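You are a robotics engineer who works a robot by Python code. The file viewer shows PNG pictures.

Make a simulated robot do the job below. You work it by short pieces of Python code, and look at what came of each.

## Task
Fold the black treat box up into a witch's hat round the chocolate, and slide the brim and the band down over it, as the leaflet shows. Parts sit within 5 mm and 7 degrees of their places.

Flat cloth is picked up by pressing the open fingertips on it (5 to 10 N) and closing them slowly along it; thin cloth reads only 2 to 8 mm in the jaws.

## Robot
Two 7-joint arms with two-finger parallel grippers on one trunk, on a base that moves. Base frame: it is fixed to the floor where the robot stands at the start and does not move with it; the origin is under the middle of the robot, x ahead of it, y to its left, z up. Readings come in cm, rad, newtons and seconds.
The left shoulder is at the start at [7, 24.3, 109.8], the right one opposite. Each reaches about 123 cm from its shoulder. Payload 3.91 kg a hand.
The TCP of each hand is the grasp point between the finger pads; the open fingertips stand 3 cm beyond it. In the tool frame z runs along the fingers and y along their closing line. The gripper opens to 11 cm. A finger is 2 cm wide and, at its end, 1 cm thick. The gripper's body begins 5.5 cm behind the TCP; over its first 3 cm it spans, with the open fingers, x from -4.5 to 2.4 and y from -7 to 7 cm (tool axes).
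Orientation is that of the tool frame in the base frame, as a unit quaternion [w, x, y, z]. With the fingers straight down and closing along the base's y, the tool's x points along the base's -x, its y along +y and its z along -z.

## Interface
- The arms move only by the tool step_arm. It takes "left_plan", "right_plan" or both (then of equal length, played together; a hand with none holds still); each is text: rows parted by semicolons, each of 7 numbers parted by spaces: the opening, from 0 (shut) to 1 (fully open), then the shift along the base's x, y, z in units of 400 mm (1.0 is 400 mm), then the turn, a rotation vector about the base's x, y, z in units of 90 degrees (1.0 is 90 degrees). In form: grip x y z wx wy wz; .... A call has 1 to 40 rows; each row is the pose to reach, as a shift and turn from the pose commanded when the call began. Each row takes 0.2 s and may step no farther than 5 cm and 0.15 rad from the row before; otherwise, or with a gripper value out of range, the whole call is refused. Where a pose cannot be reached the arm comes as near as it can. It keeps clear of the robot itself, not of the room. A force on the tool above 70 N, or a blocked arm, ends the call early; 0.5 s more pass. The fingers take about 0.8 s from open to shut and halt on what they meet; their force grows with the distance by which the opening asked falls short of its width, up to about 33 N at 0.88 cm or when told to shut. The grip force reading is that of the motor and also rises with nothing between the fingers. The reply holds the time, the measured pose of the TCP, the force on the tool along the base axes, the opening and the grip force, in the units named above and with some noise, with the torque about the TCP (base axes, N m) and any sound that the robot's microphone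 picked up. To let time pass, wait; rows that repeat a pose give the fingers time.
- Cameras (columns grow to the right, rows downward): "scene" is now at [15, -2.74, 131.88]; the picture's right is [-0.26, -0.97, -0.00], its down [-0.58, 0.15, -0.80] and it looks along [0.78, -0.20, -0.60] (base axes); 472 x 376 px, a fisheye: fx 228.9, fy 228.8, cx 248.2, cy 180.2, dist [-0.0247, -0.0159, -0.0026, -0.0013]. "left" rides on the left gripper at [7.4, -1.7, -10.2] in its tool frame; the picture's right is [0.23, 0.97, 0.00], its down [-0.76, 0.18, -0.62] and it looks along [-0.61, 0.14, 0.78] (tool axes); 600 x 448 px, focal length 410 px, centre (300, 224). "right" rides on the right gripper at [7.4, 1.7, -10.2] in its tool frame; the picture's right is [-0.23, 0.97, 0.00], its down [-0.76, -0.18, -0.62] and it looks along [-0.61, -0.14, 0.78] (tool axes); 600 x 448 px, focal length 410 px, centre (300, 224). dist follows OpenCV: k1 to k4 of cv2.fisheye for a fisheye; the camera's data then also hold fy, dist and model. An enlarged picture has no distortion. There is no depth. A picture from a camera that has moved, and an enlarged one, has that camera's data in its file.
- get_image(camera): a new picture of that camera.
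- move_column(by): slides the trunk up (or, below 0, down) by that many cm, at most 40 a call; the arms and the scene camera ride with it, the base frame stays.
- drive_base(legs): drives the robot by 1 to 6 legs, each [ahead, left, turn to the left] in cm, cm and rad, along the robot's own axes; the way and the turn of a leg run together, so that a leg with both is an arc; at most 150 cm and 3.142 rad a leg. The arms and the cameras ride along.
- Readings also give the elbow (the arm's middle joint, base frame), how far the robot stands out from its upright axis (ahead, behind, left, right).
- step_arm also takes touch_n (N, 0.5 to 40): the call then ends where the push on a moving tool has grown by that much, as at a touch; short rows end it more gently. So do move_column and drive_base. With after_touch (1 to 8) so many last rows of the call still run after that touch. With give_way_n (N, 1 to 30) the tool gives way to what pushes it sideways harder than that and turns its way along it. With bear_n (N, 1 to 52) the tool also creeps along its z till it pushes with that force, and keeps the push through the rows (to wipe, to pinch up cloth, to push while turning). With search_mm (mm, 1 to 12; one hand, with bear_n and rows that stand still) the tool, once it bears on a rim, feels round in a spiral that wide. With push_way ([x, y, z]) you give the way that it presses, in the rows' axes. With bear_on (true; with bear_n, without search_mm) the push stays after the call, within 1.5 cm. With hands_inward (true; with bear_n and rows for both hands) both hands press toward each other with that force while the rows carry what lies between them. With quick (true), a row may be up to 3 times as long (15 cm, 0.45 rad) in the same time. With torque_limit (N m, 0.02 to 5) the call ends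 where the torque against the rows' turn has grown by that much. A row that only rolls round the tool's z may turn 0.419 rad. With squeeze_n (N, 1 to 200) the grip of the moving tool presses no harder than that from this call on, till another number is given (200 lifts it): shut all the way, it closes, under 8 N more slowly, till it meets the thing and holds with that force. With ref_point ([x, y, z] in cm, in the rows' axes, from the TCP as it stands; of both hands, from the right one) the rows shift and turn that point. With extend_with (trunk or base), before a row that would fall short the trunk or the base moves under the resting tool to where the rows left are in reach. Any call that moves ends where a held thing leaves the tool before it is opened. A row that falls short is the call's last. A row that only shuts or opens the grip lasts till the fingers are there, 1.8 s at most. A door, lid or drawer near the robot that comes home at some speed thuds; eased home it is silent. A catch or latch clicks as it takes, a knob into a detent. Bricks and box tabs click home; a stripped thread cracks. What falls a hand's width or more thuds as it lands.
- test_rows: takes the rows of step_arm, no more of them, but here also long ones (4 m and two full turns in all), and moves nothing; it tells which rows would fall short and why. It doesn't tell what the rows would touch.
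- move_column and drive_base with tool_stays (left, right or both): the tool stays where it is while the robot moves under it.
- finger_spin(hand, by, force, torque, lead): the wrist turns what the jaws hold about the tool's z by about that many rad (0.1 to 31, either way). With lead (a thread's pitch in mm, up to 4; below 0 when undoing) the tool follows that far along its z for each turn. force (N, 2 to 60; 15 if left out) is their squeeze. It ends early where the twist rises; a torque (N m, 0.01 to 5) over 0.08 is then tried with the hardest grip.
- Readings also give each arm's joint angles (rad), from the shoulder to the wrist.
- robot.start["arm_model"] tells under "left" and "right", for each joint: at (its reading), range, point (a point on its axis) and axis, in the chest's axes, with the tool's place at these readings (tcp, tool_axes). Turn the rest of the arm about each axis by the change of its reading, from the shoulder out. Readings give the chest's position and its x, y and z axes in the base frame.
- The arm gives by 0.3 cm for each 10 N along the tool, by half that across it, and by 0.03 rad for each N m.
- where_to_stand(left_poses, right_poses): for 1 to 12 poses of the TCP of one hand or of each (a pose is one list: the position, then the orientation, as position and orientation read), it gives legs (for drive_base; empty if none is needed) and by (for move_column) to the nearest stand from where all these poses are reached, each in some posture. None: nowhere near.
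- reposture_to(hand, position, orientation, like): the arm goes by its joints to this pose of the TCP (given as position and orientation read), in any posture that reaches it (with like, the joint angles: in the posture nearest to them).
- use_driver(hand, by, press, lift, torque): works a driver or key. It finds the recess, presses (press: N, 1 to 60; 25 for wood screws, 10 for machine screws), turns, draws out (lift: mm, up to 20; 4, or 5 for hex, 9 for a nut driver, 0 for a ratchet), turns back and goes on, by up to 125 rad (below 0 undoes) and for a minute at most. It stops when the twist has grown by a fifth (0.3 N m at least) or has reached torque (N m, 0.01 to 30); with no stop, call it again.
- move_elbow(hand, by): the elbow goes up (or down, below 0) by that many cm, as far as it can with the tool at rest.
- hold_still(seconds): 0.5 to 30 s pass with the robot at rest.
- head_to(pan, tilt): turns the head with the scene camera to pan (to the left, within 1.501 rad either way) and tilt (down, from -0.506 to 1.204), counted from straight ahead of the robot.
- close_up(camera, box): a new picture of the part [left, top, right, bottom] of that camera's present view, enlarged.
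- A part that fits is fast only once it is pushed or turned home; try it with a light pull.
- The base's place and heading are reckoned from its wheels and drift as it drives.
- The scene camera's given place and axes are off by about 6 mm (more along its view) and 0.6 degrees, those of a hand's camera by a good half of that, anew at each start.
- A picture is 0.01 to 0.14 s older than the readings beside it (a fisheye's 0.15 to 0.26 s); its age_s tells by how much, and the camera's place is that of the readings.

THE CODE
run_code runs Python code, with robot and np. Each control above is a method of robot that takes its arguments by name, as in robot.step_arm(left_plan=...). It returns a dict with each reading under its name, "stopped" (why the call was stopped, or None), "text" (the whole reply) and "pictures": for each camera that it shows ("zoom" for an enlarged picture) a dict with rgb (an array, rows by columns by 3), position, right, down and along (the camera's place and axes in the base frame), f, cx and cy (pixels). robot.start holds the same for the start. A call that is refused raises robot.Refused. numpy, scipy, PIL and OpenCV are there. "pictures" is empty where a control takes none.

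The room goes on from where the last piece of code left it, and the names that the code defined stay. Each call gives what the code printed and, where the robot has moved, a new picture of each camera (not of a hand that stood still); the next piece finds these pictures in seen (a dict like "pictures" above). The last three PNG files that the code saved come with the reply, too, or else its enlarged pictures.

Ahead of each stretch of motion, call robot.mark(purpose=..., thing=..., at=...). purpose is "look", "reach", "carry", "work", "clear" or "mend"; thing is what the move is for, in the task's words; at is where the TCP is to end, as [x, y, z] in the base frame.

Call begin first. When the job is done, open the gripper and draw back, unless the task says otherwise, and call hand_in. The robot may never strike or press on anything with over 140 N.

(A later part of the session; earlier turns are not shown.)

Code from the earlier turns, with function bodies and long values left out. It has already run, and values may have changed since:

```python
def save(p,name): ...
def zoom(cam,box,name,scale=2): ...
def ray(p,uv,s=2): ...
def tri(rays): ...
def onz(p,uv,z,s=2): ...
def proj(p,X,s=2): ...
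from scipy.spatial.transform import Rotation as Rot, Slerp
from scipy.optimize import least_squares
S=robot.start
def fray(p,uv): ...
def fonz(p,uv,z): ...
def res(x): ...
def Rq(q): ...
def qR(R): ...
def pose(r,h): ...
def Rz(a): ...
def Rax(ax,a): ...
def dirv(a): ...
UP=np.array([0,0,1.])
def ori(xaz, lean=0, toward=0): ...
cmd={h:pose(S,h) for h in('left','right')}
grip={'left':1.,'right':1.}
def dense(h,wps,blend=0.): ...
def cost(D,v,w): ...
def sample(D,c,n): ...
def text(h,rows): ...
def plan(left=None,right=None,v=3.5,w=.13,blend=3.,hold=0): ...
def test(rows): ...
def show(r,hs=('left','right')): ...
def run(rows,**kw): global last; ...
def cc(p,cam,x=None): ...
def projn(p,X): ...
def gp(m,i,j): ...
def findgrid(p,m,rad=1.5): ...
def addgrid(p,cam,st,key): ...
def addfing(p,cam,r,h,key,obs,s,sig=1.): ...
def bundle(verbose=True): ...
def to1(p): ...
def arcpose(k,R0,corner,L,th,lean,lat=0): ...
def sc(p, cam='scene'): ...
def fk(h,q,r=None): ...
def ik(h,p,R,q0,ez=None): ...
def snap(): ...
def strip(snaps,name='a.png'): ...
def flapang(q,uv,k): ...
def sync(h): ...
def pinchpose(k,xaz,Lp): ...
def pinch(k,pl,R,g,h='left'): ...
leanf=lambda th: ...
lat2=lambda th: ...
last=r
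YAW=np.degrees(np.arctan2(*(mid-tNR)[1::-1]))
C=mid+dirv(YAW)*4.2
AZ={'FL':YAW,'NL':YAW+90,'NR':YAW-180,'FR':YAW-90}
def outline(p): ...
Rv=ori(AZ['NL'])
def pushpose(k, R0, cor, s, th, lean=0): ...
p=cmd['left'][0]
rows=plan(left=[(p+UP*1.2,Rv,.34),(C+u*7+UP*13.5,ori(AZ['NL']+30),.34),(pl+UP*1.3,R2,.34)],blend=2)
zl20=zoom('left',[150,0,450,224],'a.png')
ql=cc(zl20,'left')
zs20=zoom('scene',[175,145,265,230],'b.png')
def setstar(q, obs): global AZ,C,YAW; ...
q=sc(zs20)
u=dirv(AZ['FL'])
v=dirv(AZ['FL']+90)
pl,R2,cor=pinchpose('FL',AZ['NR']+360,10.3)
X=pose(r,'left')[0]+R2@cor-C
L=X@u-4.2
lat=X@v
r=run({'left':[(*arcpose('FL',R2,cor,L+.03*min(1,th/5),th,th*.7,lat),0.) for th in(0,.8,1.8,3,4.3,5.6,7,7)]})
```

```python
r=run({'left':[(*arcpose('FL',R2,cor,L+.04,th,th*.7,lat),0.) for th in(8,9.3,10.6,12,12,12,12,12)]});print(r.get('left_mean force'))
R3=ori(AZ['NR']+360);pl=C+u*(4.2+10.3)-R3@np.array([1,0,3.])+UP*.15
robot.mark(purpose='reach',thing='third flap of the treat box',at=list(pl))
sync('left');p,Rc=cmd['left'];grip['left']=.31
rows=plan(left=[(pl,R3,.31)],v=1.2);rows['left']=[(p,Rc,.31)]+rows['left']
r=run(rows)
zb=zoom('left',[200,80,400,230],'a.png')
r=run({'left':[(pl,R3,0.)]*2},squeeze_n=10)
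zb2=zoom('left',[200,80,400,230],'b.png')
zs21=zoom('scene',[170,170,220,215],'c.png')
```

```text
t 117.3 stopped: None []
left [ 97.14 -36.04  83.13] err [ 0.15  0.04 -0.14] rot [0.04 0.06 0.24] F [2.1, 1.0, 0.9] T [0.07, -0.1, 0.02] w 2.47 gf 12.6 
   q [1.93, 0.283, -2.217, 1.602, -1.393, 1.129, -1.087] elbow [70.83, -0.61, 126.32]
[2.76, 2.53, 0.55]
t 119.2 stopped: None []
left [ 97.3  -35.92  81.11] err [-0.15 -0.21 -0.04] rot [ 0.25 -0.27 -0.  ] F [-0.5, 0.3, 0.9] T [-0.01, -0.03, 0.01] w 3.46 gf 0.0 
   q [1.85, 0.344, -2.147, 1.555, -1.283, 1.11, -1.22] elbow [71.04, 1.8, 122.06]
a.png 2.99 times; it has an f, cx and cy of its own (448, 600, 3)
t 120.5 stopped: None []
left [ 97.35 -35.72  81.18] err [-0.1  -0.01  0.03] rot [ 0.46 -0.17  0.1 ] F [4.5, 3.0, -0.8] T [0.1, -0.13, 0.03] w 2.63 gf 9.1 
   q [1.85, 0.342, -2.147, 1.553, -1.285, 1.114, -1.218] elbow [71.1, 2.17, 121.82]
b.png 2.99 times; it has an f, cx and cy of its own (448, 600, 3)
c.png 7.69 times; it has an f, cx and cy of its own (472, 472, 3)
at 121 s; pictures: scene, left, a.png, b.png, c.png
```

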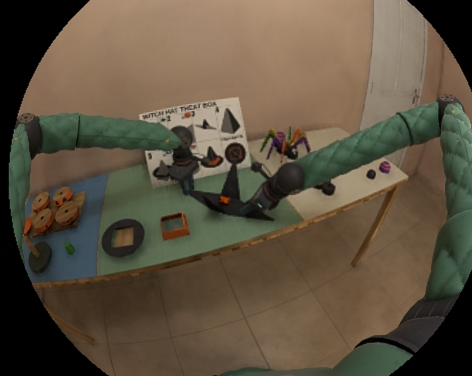

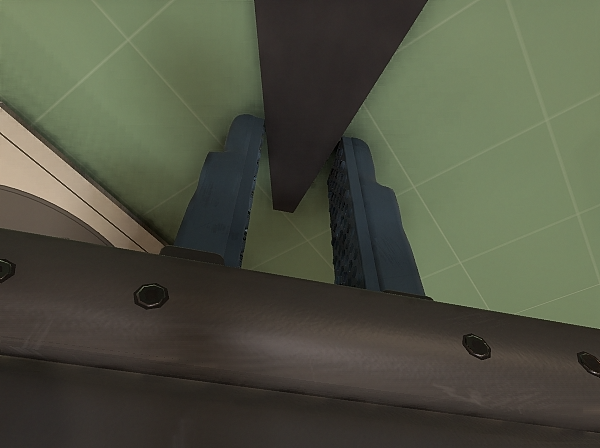

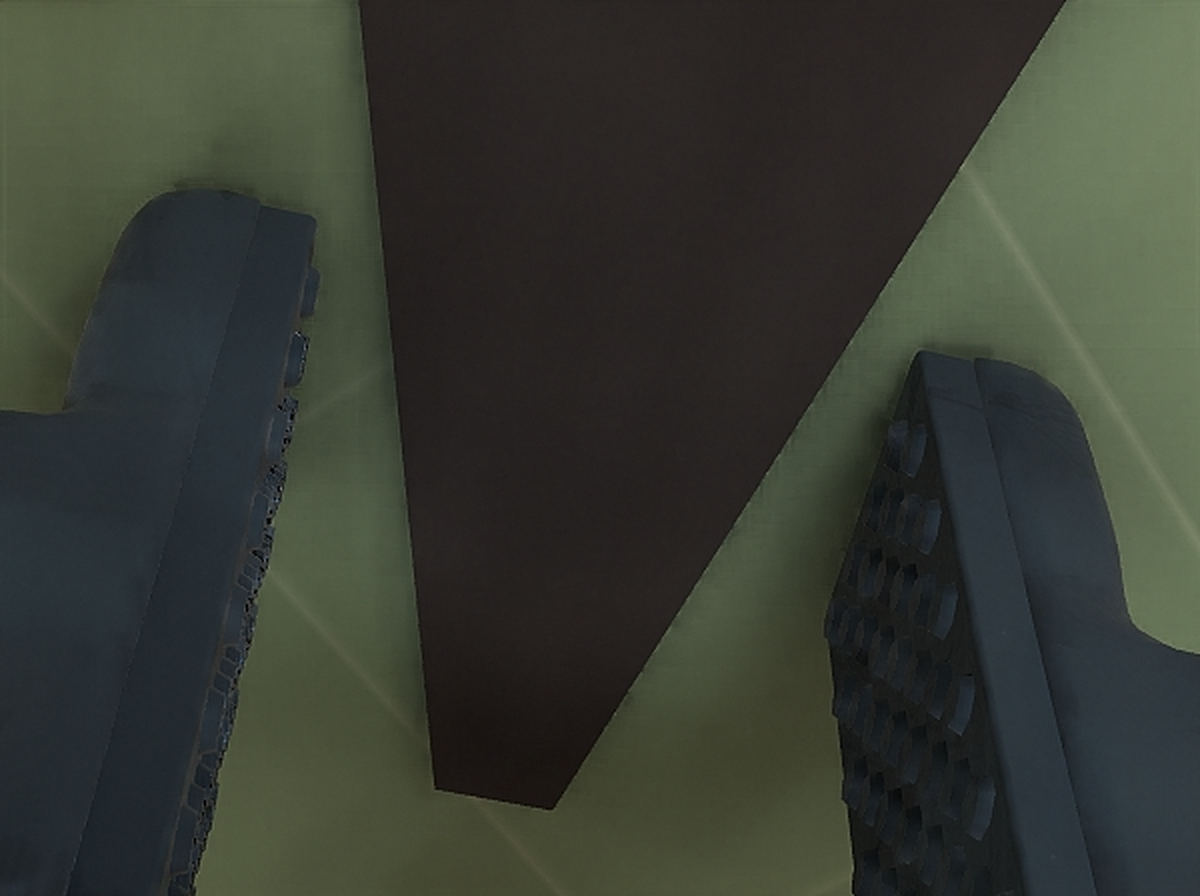

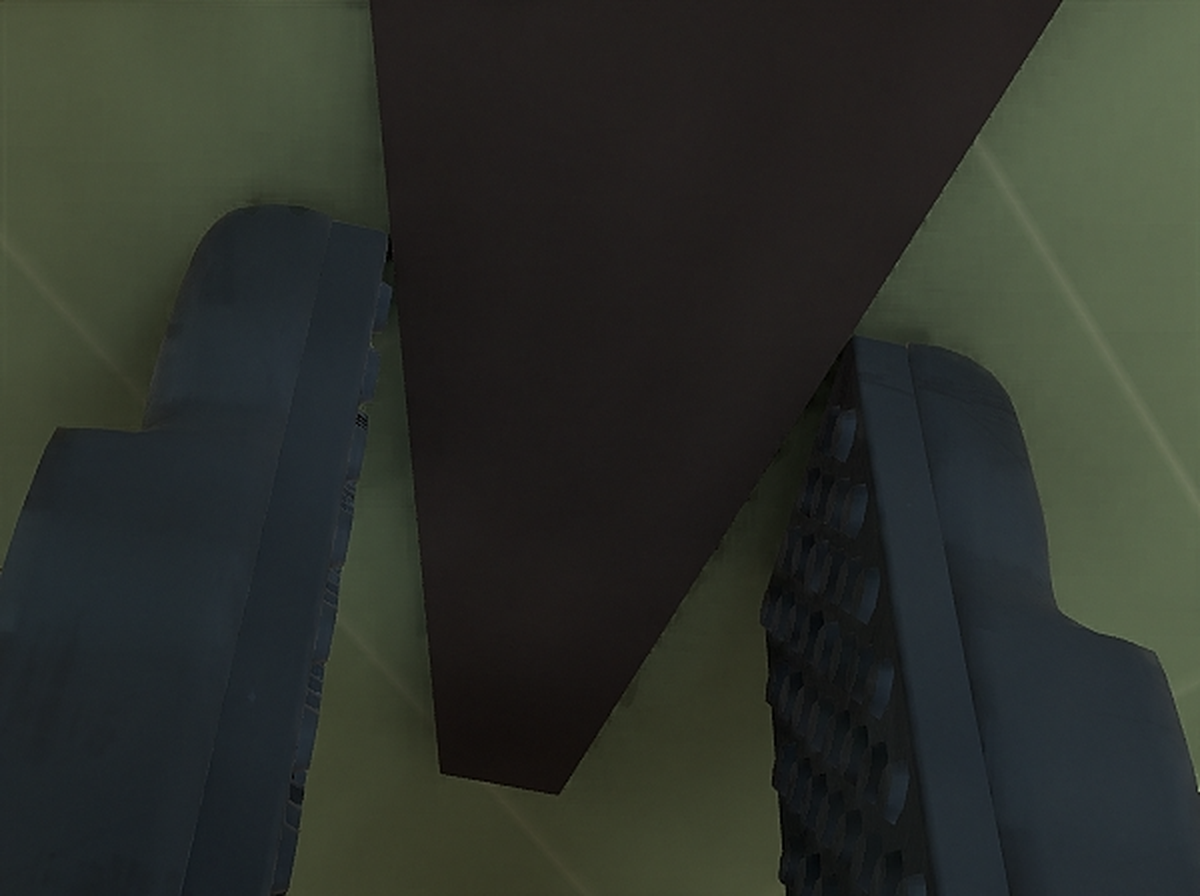

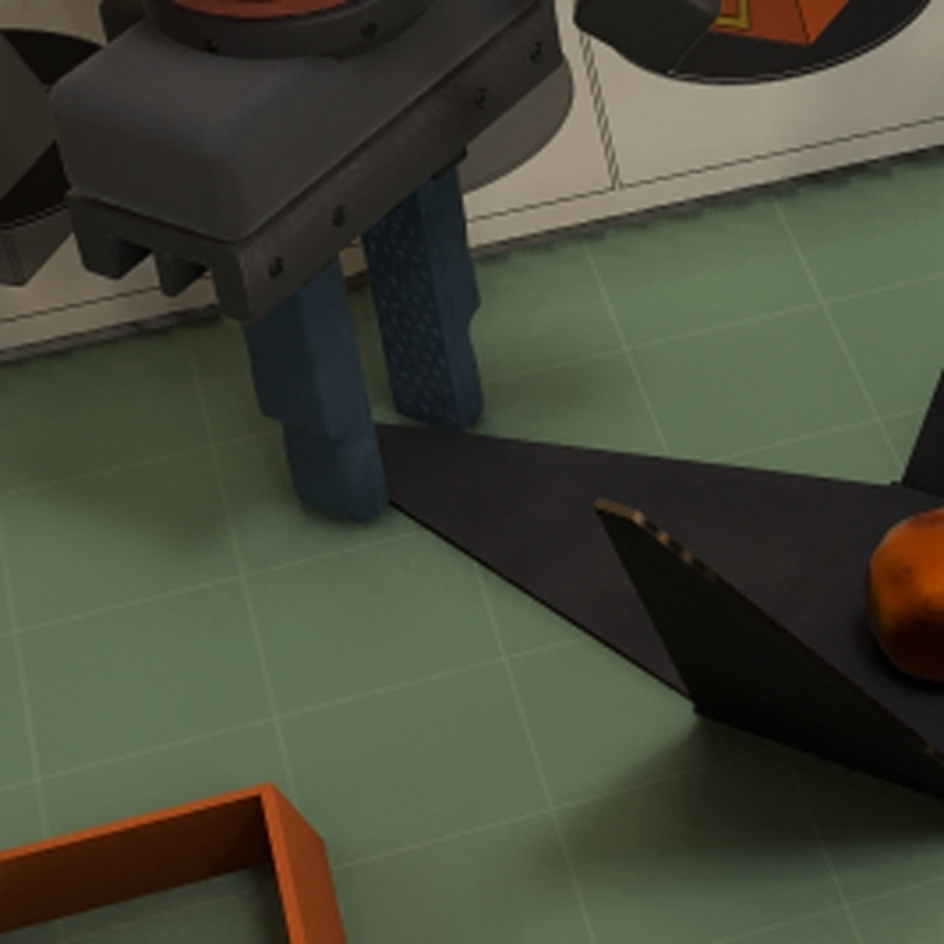

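```python
def tipin(p,uv1,uv2,e1,e2):
    # flap pose in the tool frame from the tip corners and a point on each edge
    q=cc(p,'left');Rc=np.array([p['right'],p['down'],p['along']]).T
    Rt=np.array([S['pictures']['left'][k] for k in('right','down','along')]).T;p0,R0=pose(S,'left');Rt=R0.T@Rt;ot=R0.T@(S['pictures']['left']['position']-p0)
    rs=[(ot+Rt@Rc.T@(o-p['position']),Rt@Rc.T@d) for o,d in(ray(q,x) for x in(uv1,uv2,e1,e2))];return rs
for p,w,pts in((zb2,2.63,[(440,773),(559,795),(371,0),(1063,0)]),):
    rs=tipin(p,*pts)
    for z in(2.5,2.7,2.8,2.9,3.):
        X=np.array([o+d*(z-o[2])/d[2] for o,d in rs]);xt=X[:2,0].mean();print(z,xt,'width at pad',.78+.518*(1-xt))
print(flapang(cc(zb,'left'),(494,798),'FL'),flapang(cc(zb2,'left'),(499.5,784),'FL'))
q=sc(zs21)
for uv,s in(((400,511),1),((500,436),-1)):
    o,d=ray(q,uv)
    for z in(78,78.2,78.4):
        X=o+d*(z-o[2])/d[2]-C;print(z,X@u,X@v,s*(.39+.259*(18.2-X@u)))
```

```text
2.5 -2.3877009975783237 width at pad 2.5348291167455717
2.7 -2.5363964040102447 width at pad 2.6118533372773065
2.8 -2.6107441072262034 width at pad 2.6503654475431735
2.9 -2.685091810442165 width at pad 2.6888775578090414
3.0 -2.7594395136581245 width at pad 2.727389668074909
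(-0.0, 0.23) (0.9, 0.04)
78 14.214922911841303 1.534893472563557 1.4221349658331026
78.2 14.039592050691661 1.7094336399845609 1.4675456588708595
78.4 13.864261189542013 1.8839738074055603 1.5129563519086187
78 13.774598662007286 -1.7220460362897783 -1.536178946540113
78.2 13.600915558208623 -1.535317927778926 -1.5811628704239666
78.4 13.42723245440996 -1.3485898192680743 -1.6261467943078203
at 121 s; pictures: none, as the robot has not moved
```

```python
pl,R2,cor=pinchpose('FL',AZ['NR']+360,10.3);sync('left')
robot.mark(purpose='mend',thing='third flap of the treat box',at=list(pl))
r=run({'left':[(cmd['left'][0],R3,.29),(pl,R2,.29)]})
r=run({'left':[(pl,R2,.29)]*3},bear_n=8)
p=cmd['left'][0];cmd['left']=(p,R2)
r=run({'left':[(p,R2,0.)]*2},squeeze_n=14);cmd['left']=(pose(r,'left')[0]-UP*.33,R2)
cor[2]=2.85;X=pose(r,'left')[0]+R2@cor-C;L=X@u-4.2;lat=X@v;print(L,lat,X[2])
robot.mark(purpose='work',thing='third flap of the treat box',at=list(arcpose('FL',R2,cor,L,125,10,lat)[0]))
leanf=lambda th:np.interp(th,[0,12,24,45],[0,8.4,15,20])
r=run({'left':[(*arcpose('FL',R2,cor,L+np.interp(th,[0,5,45],[0,.03,.08]),th,leanf(th),lat),0.) for th in(.5,1.3,2.4,3.7,5.2,7,9,11,13,15.5,18,21,24,27,30.5,34,38,42,45)]})
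zb=zoom('left',[200,80,400,230],'b.png')
zs21=zoom('scene',[170,140,270,230],'c.png')
```

```text
t 122.3 stopped: None []
left [ 97.44 -35.9   81.1 ] err [ 0.08 -0.09  0.06] rot [0.1  0.03 0.25] F [0.1, -0.6, 0.9] T [-0.05, 0.01, -0.03] w 3.21 gf 0.2 
   q [1.859, 0.328, -2.161, 1.559, -1.311, 1.114, -1.192] elbow [71.08, 1.15, 122.33]
t 123.1 stopped: None []
left [ 97.44 -35.9   81.09] err [ 0.08 -0.09  0.05] rot [0.1  0.03 0.25] F [-3.3, 0.4, 8.3] T [-0.15, 0.0, -0.03] w 3.22 gf 0.1 
   q [1.857, 0.33, -2.159, 1.557, -1.311, 1.112, -1.192] elbow [71.31, 1.37, 122.4]
t 124.3 stopped: None []
left [ 97.46 -35.93  81.09] err [ 0.02 -0.03  0.  ] rot [ 0.05 -0.12  0.1 ] F [1.9, 1.2, 8.1] T [0.05, -0.01, -0.04] w 2.66 gf 12.8 
   q [1.857, 0.33, -2.159, 1.559, -1.314, 1.11, -1.192] elbow [71.31, 1.37, 122.4]
10.270197966247743 -0.1495162275165437 0.1990931811263721
t 128.5 stopped: None []
left [ 94.84 -38.92  88.38] err [-0.03 -0.02 -0.02] rot [-0.   -0.1   0.37] F [2.9, -0.6, 1.1] T [0.02, -0.06, 0.0] w 2.6 gf 11.3 
   q [2.035, 0.199, -2.241, 1.679, -1.484, 1.216, -0.927] elbow [69.52, -5.57, 131.71]
b.png 2.99 times; it has an f, cx and cy of its own (448, 600, 3)
c.png 4.48 times; it has an f, cx and cy of its own (472, 472, 3)
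at 129 s; pictures: scene, left, b.png, c.png
```

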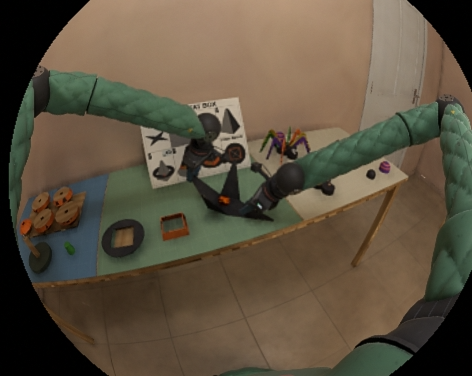

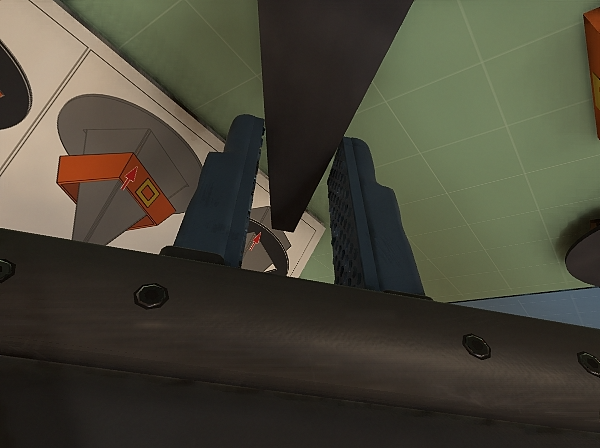

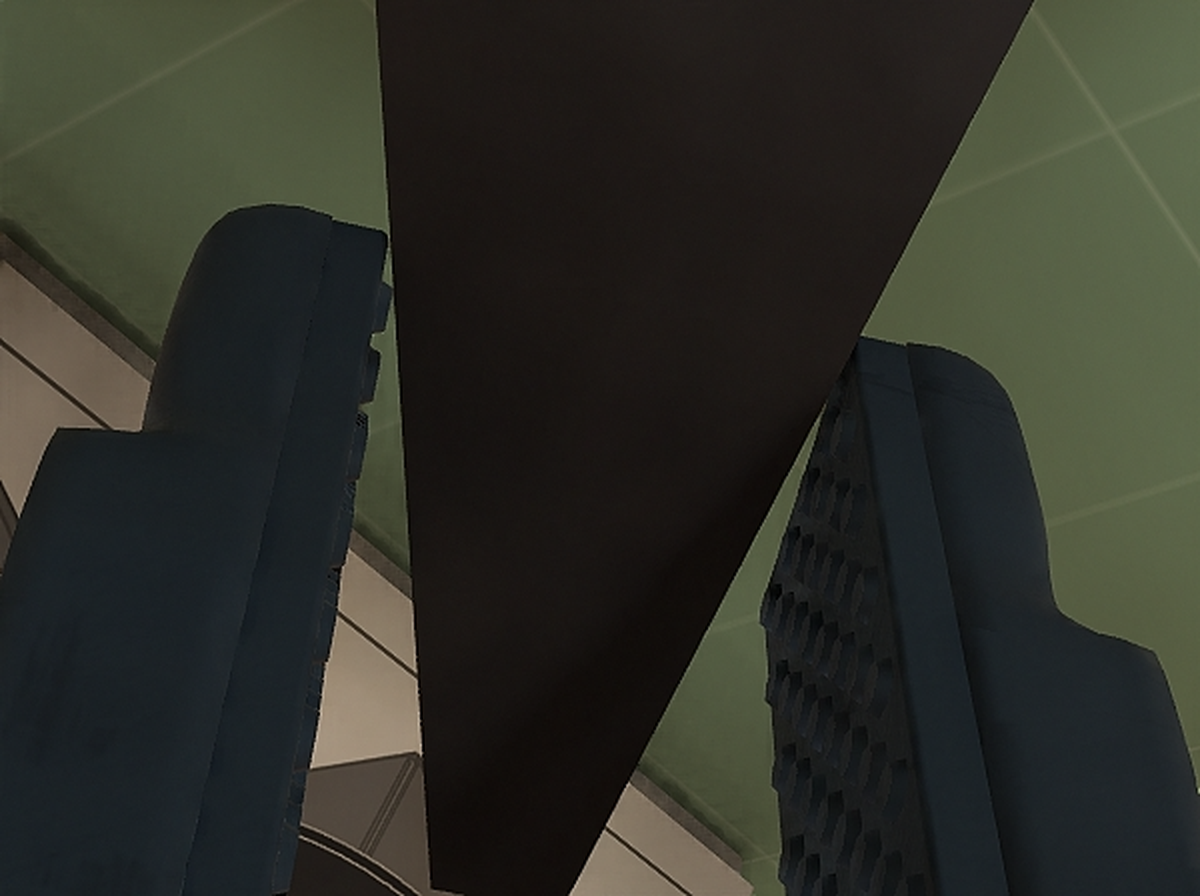

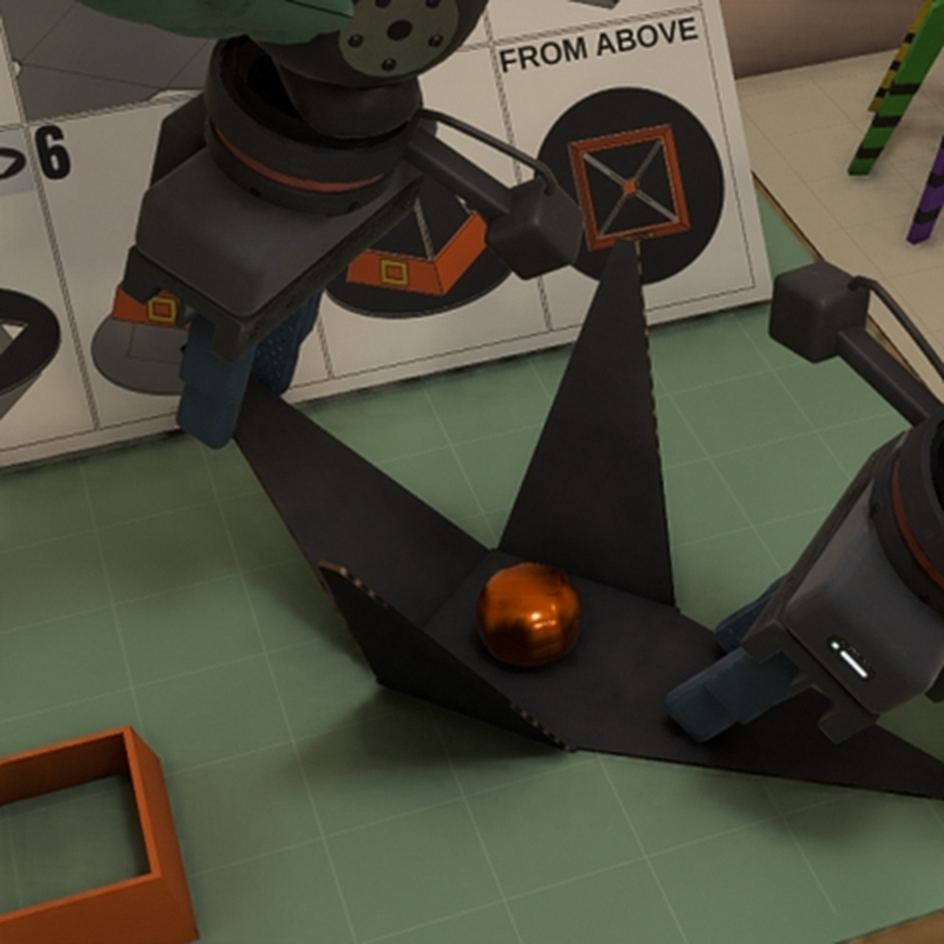

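```python
FLg=(R2.copy(),cor.copy(),L,lat)
r=run(plan(left=[arcpose('FL',R2,cor,L+.08,th,ln,lat-.03) for th,ln in((46,16.5),(47,13),(48,9.5),(49,6),(50,2.5))],w=.08,blend=0))
if not r['stopped']:
    pr,RN,corN=pinchpose('NR',AZ['FL'],10.3)
    cmd['right']=(pose(r,'right')[0]-UP*.35,pose(r,'right')[1])
    rows=plan(right=[(cmd['right'][0]+UP*1.3,cmd['right'][1]),(pr+UP*1.2,RN,.34)],v=2,blend=1);t=test(rows)
    robot.mark(purpose='reach',thing='fourth flap of the treat box',at=list(pr))
    r=run(rows);show(r,['left'])
    zr22=zoom('right',[150,0,450,224],'a.png')
    qr=cc(zr22,'right');uN=dirv(AZ['NR']);vN=dirv(AZ['NR']+90);print([proj(qr,C+uN*18.2+vN*s+UP*.2) for s in(.39,-.39)])
    zs22=zoom('scene',[185,145,285,235],'b.png')
```

```text
t 130.3 stopped: None []
left [ 94.9  -38.74  88.79] err [-0.16 -0.01 -0.14] rot [0.31 0.1  0.16] F [-0.4, 1.1, 0.9] T [0.13, 0.03, -0.03] w 2.57 gf 12.4 
   q [1.953, 0.312, -2.121, 1.623, -1.292, 1.19, -1.122] elbow [69.96, 0.49, 127.32]
9 rows: every row is in reach
t 133.1 stopped: None []
right [ 77.2  -58.94  81.98] err [ 0.03  0.05 -0.26] rot [-0.55  0.4  -0.  ] F [0.7, 0.4, -0.6] T [0.03, 0.02, -0.02] w 3.73 gf 0.3 
   q [-0.963, 2.48, 0.637, 2.136, -1.386, 0.948, 0.33] elbow [58.77, -93.11, 132.22]
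t 133.1 stopped: None []
left [ 94.95 -38.79  88.79] err [-0.11 -0.06 -0.14] rot [0.11 0.01 0.05] F [0.4, 0.0, 0.1] T [-0.01, 0.02, -0.03] w 2.56 gf 11.5 
   q [1.963, 0.309, -2.129, 1.628, -1.285, 1.182, -1.121] elbow [69.69, 0.35, 128.29]
a.png 2.00 times; it has an f, cx and cy of its own (448, 600, 3)
[array([690.52, 846.65]), array([620.45, 859.38])]
b.png 4.52 times; it has an f, cx and cy of its own (472, 472, 3)
at 133 s; pictures: scene, right, left, a.png, b.png
```

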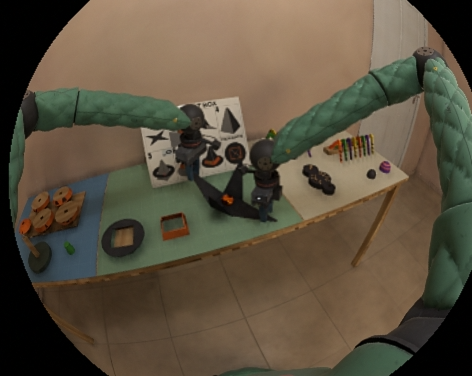

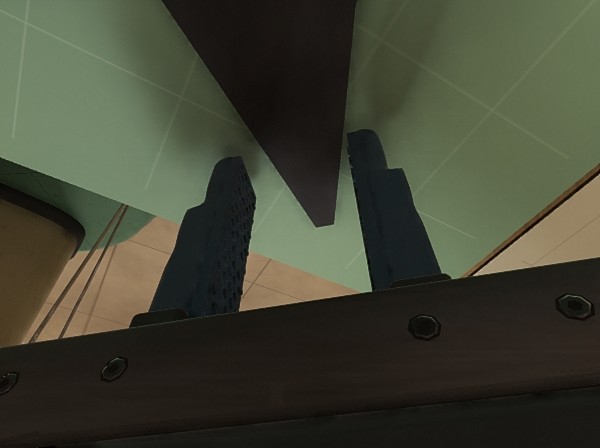

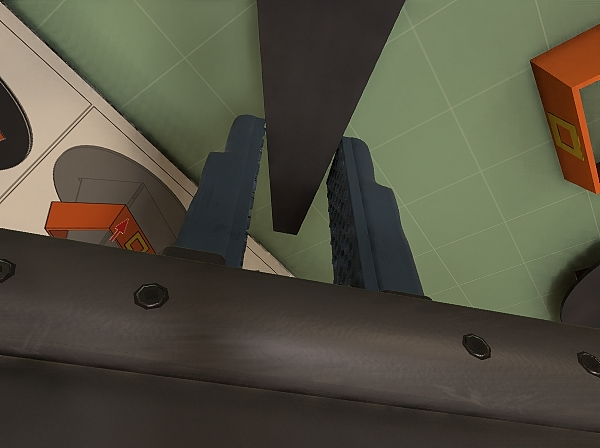

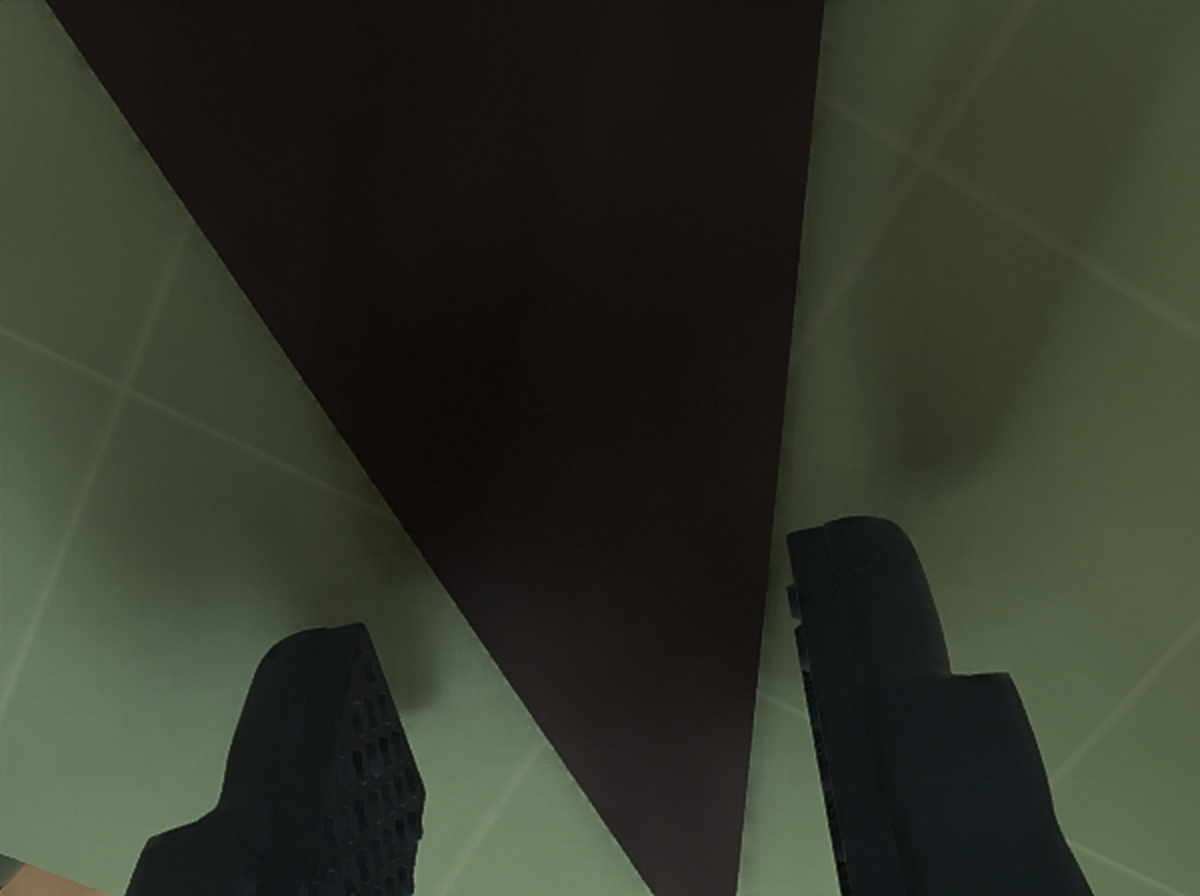

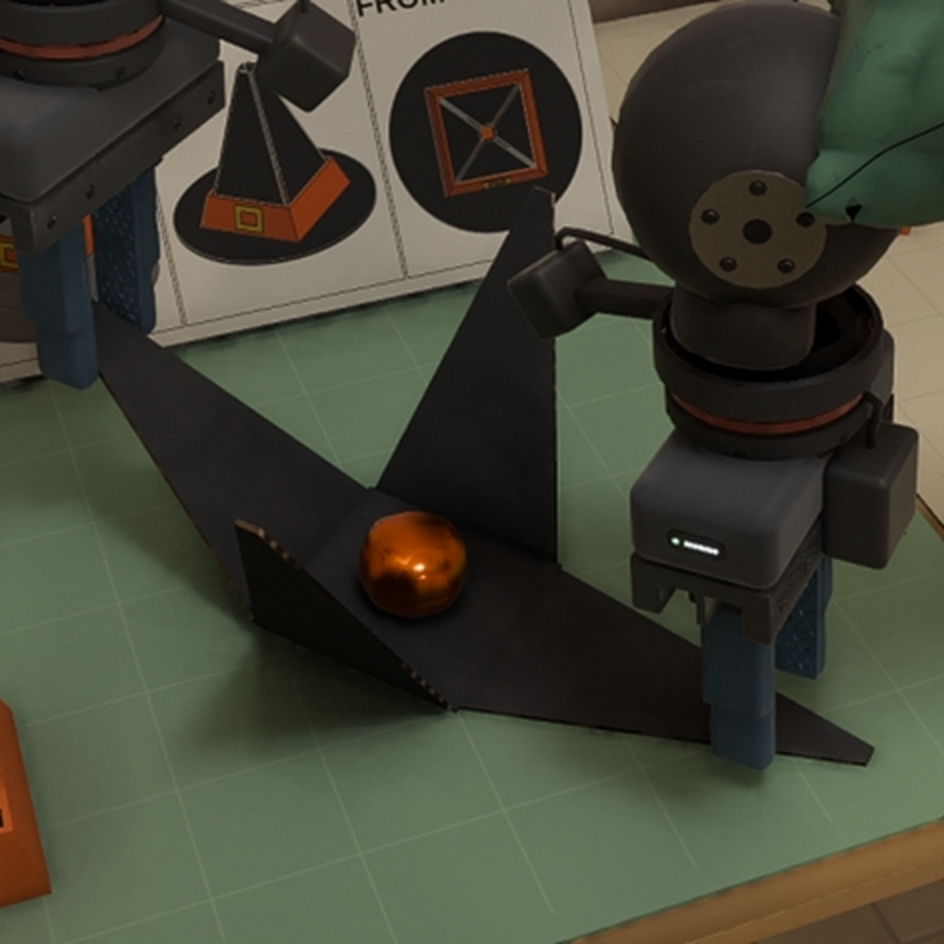

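```python
zr22=zoom('right',[180,60,460,269],'a.png');qr=cc(zr22,'right')
zs23=zoom('scene',[200,170,255,225],'b.png')
q=sc(zs22)
def starpt(x,name,ang):
    R=Rz(x[3])@Rot.from_rotvec(np.radians([x[4],x[5],0])).as_matrix()
    if isinstance(name,str):
        d=dirv({'FL':0,'NL':90,'NR':180,'FR':-90}[name]);t=np.radians(ang[name]);l=d*(4.2+14*np.cos(t))+UP*(.1+14*np.sin(t))
    else: l=dirv(name)*5.94+UP*.15
    return np.array(x[:3])+R@l
obs=[(q,-45,(371,487),2),(q,-135,(562,565),2),(q,135,(455,709),2),(q,45,(251,620),2),(q,'NR',(871,757),2),(q,'FR',(544,189),2),(q,'NL',(249,524),2),(cc(seen['right'],'right'),'NR',(325,226),1)]
def f(x): return np.concatenate([(proj(p,starpt(x,n,{'NL':62.2,'FR':72.1,'NR':x[6]}),s)-uv) for p,n,uv,s in obs])
s=least_squares(f,[*C,YAW,0,0,0]);print(s.x,s.fun)
for n in(-45,-135,135,45,'NR'): print(n,starpt(s.x,n,{'NR':s.x[6]}))
```

```text
a.png 2.14 times; it has an f, cx and cy of its own (448, 600, 3)
b.png 7.69 times; it has an f, cx and cy of its own (472, 472, 3)
[ 86.72 -48.24  78.52  49.32   0.    -6.58   6.31] [-0.25 -1.12 -1.03 -0.3   0.58  0.09  2.29 -0.48 -0.52  0.1  -1.66  1.47  0.83 -0.29 -1.3   0.32]
-45 [ 92.61 -47.82  79.15]
-135 [ 87.17 -54.15  78.18]
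135 [ 80.8  -48.68  78.18]
45 [ 86.24 -42.35  79.15]
NR [ 74.87 -62.03  78.07]
at 133 s; pictures: a.png, b.png
```

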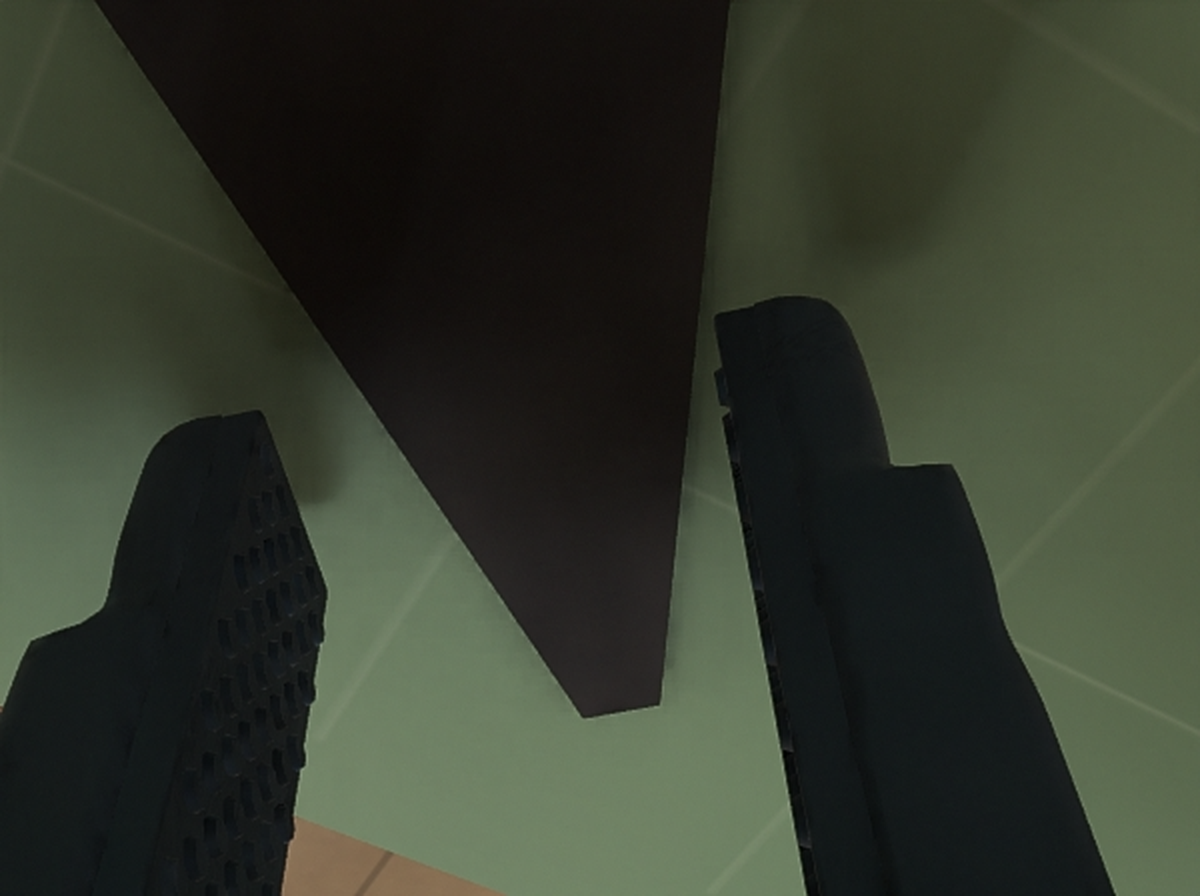

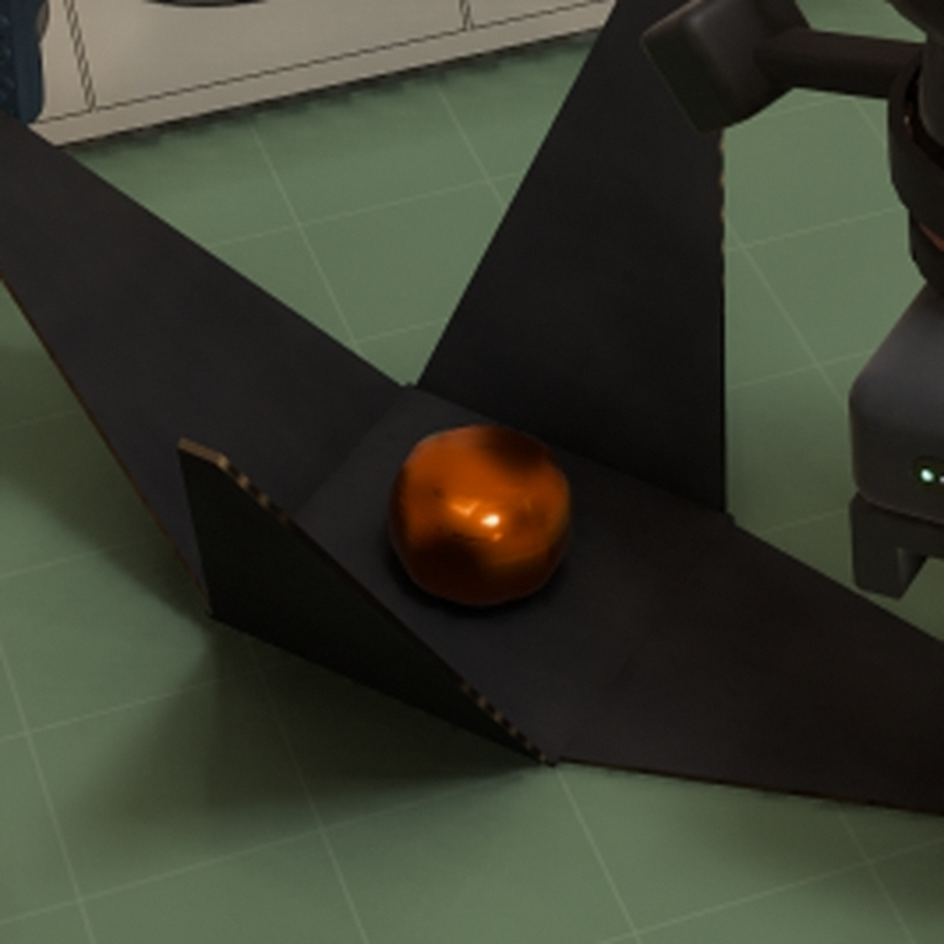

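```python
C=np.array([86.73,-48.22,78.]);YAW=49.32;AZ={'FL':YAW,'NL':YAW+90,'NR':YAW-180,'FR':YAW-90}
uN=dirv(AZ['NR']);vN=dirv(AZ['NR']+90);p,R=pose(last,'right')
a=np.array([onz(qr,uv,78.2) for uv in[(583,718),(661,704)]])-C
f=np.array([onz(qr,uv,(p+R@[1,0,3])[2]) for uv in[(261,409),(715,314)]])-C
print(a@uN,a@vN,f@uN,f@vN,(p+R@[1,0,3]-C)@uN,(p+R@[1,0,3]-C)@vN)
latN=np.mean(a@vN)-np.mean(f@vN)+(p+R@[1,0,3]-C)@vN;print(latN)
pr,RN,corN=pinchpose('NR',AZ['FL'],10.3);pr=pr+vN*latN
sync('left');cmd['right']=(p,R)
robot.mark(purpose='mend',thing='treat box (set it flat again)',at=list(cmd['left'][0]-UP))
r=run(plan(left=[(cmd['left'][0]-UP*1.05,cmd['left'][1],0.)],right=[(pr+UP*.1,RN,.34)],v=.5),squeeze_n=14)
zs23=zoom('scene',[200,170,255,225],'b.png')
zr23=zoom('right',[180,60,460,269],'a.png')
```

```text
[18.07 18.07] [-0.33  0.5 ] [13.28 13.31] [-2.16  1.77] 13.509459445218262 -0.23035612236690303
0.052982556842193856
t 134.6 stopped: None []
left [ 95.01 -38.83  87.7 ] err [ 0.06 -0.04 -0.04] rot [0.22 0.06 0.05] F [0.9, -0.7, -0.5] T [-0.04, 0.01, 0.02] w 2.57 gf 13.0 
   q [1.951, 0.307, -2.133, 1.627, -1.293, 1.173, -1.117] elbow [70.05, -0.0, 127.18]
right [ 76.77 -59.87  81.16] err [0.02 0.04 0.02] rot [ 0.15 -0.03 -0.04] F [-0.9, 0.7, -0.7] T [0.01, 0.01, 0.02] w 3.73 gf 0.0 
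   q [-0.965, 2.459, 0.62, 2.149, -1.414, 0.93, 0.328] elbow [58.36, -94.45, 131.56]
b.png 7.69 times; it has an f, cx and cy of its own (472, 472, 3)
a.png 2.14 times; it has an f, cx and cy of its own (448, 600, 3)
at 135 s; pictures: scene, right, left, b.png, a.png
```

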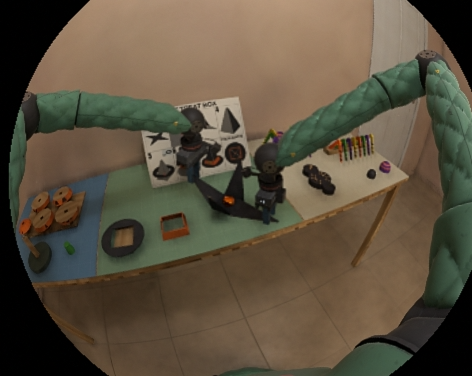

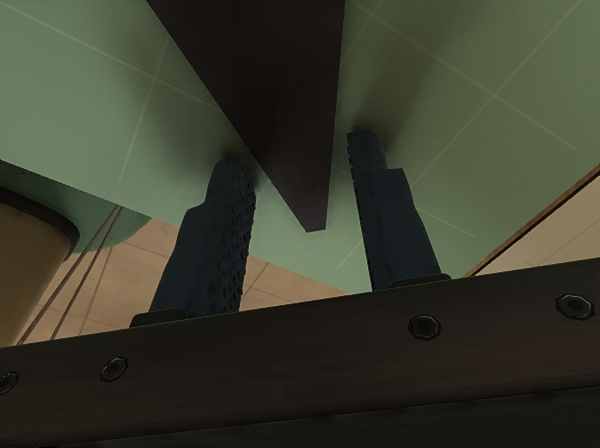

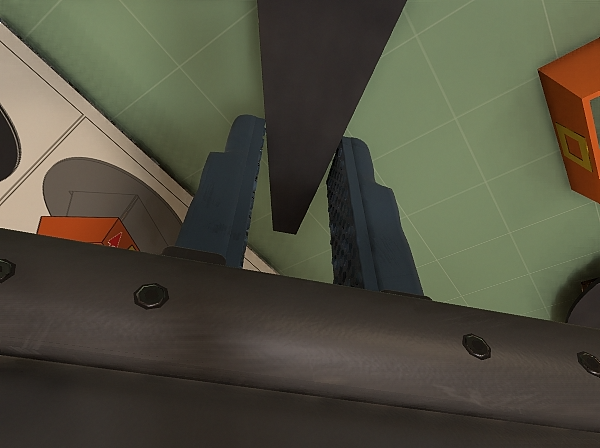

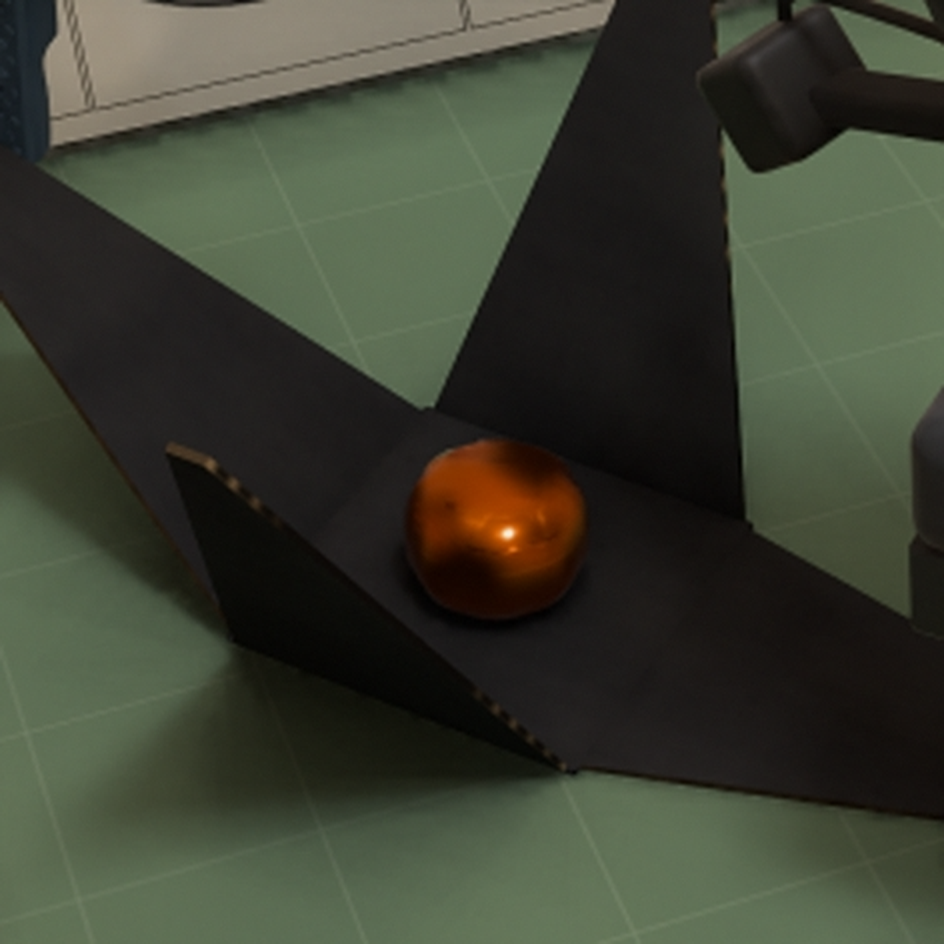

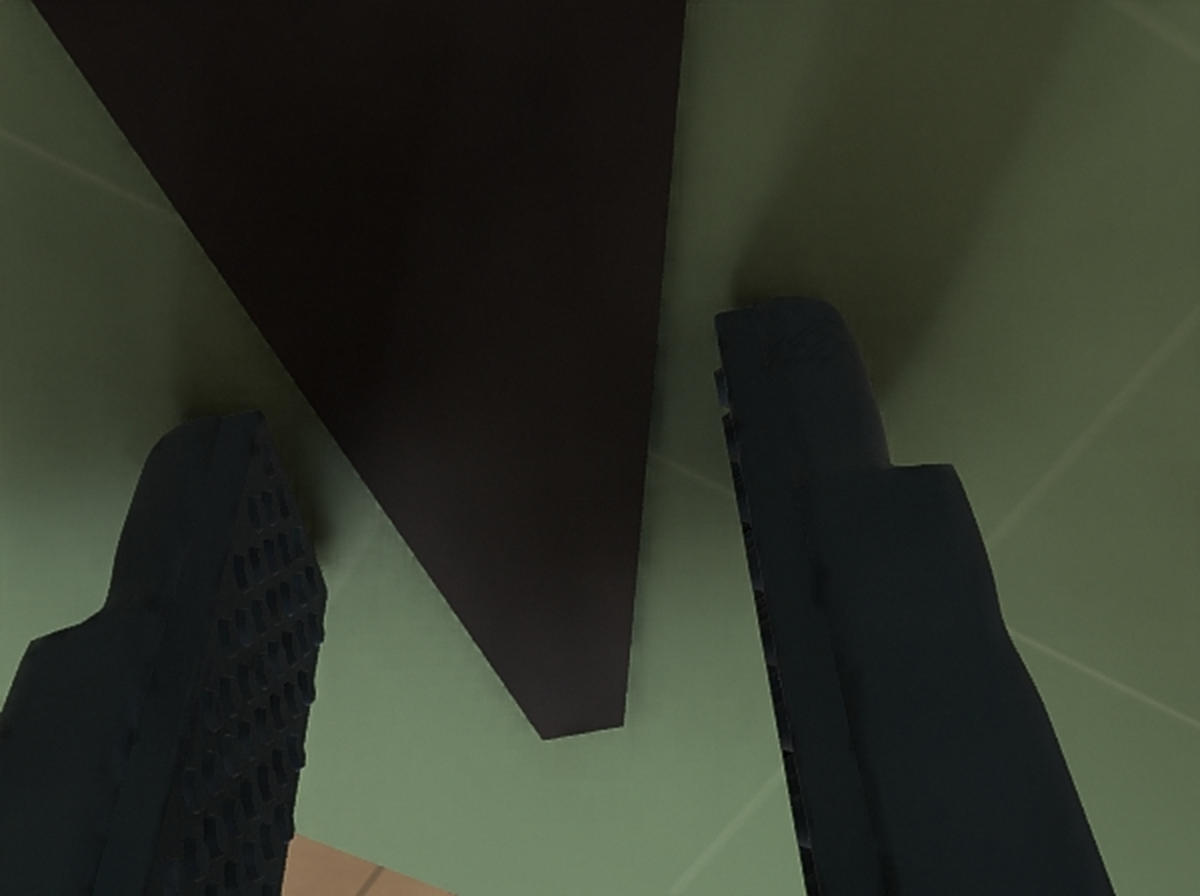

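```python
def fitstar(obs,ang={'NL':62.2,'FR':72.1}):
    def f(x): return np.concatenate([(proj(p,starpt(x,n,{**ang,'NR':x[6]}),2)-uv) for p,n,uv in obs])
    s=least_squares(f,[*C,YAW,0,0,0]);print(s.x,s.fun);return s.x
q=sc(zs23);qr=cc(zr23,'right')
x=fitstar([(q,-45,(425,406)),(q,-135,(752,524)),(q,135,(574,772)),(q,45,(232,640)),(q,'NL',(189,454)),(qr,'NR',(583,733))])
C=np.array([x[0],x[1],78.]);YAW=x[3];AZ={'FL':YAW,'NL':YAW+90,'NR':YAW-180,'FR':YAW-90}
uN=dirv(AZ['NR']);vN=dirv(AZ['NR']+90);p,R=pose(last,'right')
a=np.array([onz(qr,uv,78.2) for uv in[(543,740),(624,726)]])-C
f=np.array([onz(qr,uv,(p+R@[1,0,3])[2]) for uv in[(261,409),(715,314)]])-C
print(a@uN,a@vN,f@uN,f@vN,(p+R@[1,0,3]-C)@uN,(p+R@[1,0,3]-C)@vN)
dl=np.mean(a@vN)-np.mean(f@vN);print(dl)
sync('right');pr=cmd['right'][0]+vN*dl+uN*.45;pr[2]=81.03
r=run({'right':[(pr+UP*.1,RN,.33),(pr,RN,.33)]})
r=run({'right':[(pr,RN,.33)]*3},bear_n=8)
p=cmd['right'][0];cmd['right']=(p,RN)
r=run({'right':[(p,RN,0.)]*2},squeeze_n=14);cmd['right']=(pose(r,'right')[0]-UP*.33,RN);show(r,['left'])
zs24=zoom('scene',[200,170,255,225],'b.png')
zr24=zoom('right',[200,80,400,230],'a.png')
```

```text
[ 86.37 -48.6   78.2   49.61  -0.04  -2.75   2.3 ] [ 1.07  2.16 -0.1  -0.43  1.45 -0.54 -2.39 -1.86 -0.01  0.69  0.01 -0.  ]
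[18.01 18.02] [-0.37  0.44] [13.83 13.86] [-1.87  2.03] 13.92980110975299 -0.009827214806257523
-0.04268752769673553
t 135.6 stopped: None []
right [ 76.41 -60.17  81.01] err [-0.04  0.02 -0.02] rot [ 0.15 -0.03 -0.04] F [1.7, 0.1, 1.1] T [0.01, -0.07, 0.05] w 3.73 gf 0.1 
   q [-0.962, 2.454, 0.613, 2.155, -1.421, 0.929, 0.328] elbow [58.08, -94.4, 131.66]
t 136.4 stopped: None []
right [ 76.41 -60.18  81.01] err [-0.04  0.01 -0.02] rot [ 0.15 -0.03 -0.04] F [-2.0, -2.8, 10.1] T [-0.01, 0.01, 0.04] w 3.73 gf 0.0 
   q [-0.963, 2.454, 0.613, 2.152, -1.419, 0.927, 0.326] elbow [58.23, -94.44, 131.55]
t 138.3 stopped: None []
right [ 76.4  -60.16  81.01] err [-0.01  0.02  0.  ] rot [ 0.2  -0.14 -0.14] F [-2.2, 2.3, 11.4] T [0.05, -0.11, 0.04] w 2.45 gf 13.5 
   q [-0.963, 2.452, 0.613, 2.154, -1.421, 0.923, 0.328] elbow [57.94, -94.65, 131.31]
t 138.3 stopped: None []
left [ 94.93 -38.66  87.67] err [-0.02  0.13 -0.07] rot [0.32 0.11 0.06] F [1.5, 1.4, 1.1] T [0.05, -0.05, 0.04] w 2.54 gf 13.1 
   q [1.951, 0.307, -2.135, 1.625, -1.293, 1.175, -1.119] elbow [70.12, -0.09, 127.15]
b.png 7.69 times; it has an f, cx and cy of its own (472, 472, 3)
a.png 2.99 times; it has an f, cx and cy of its own (448, 600, 3)
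at 138 s; pictures: scene, right, b.png, a.png
```

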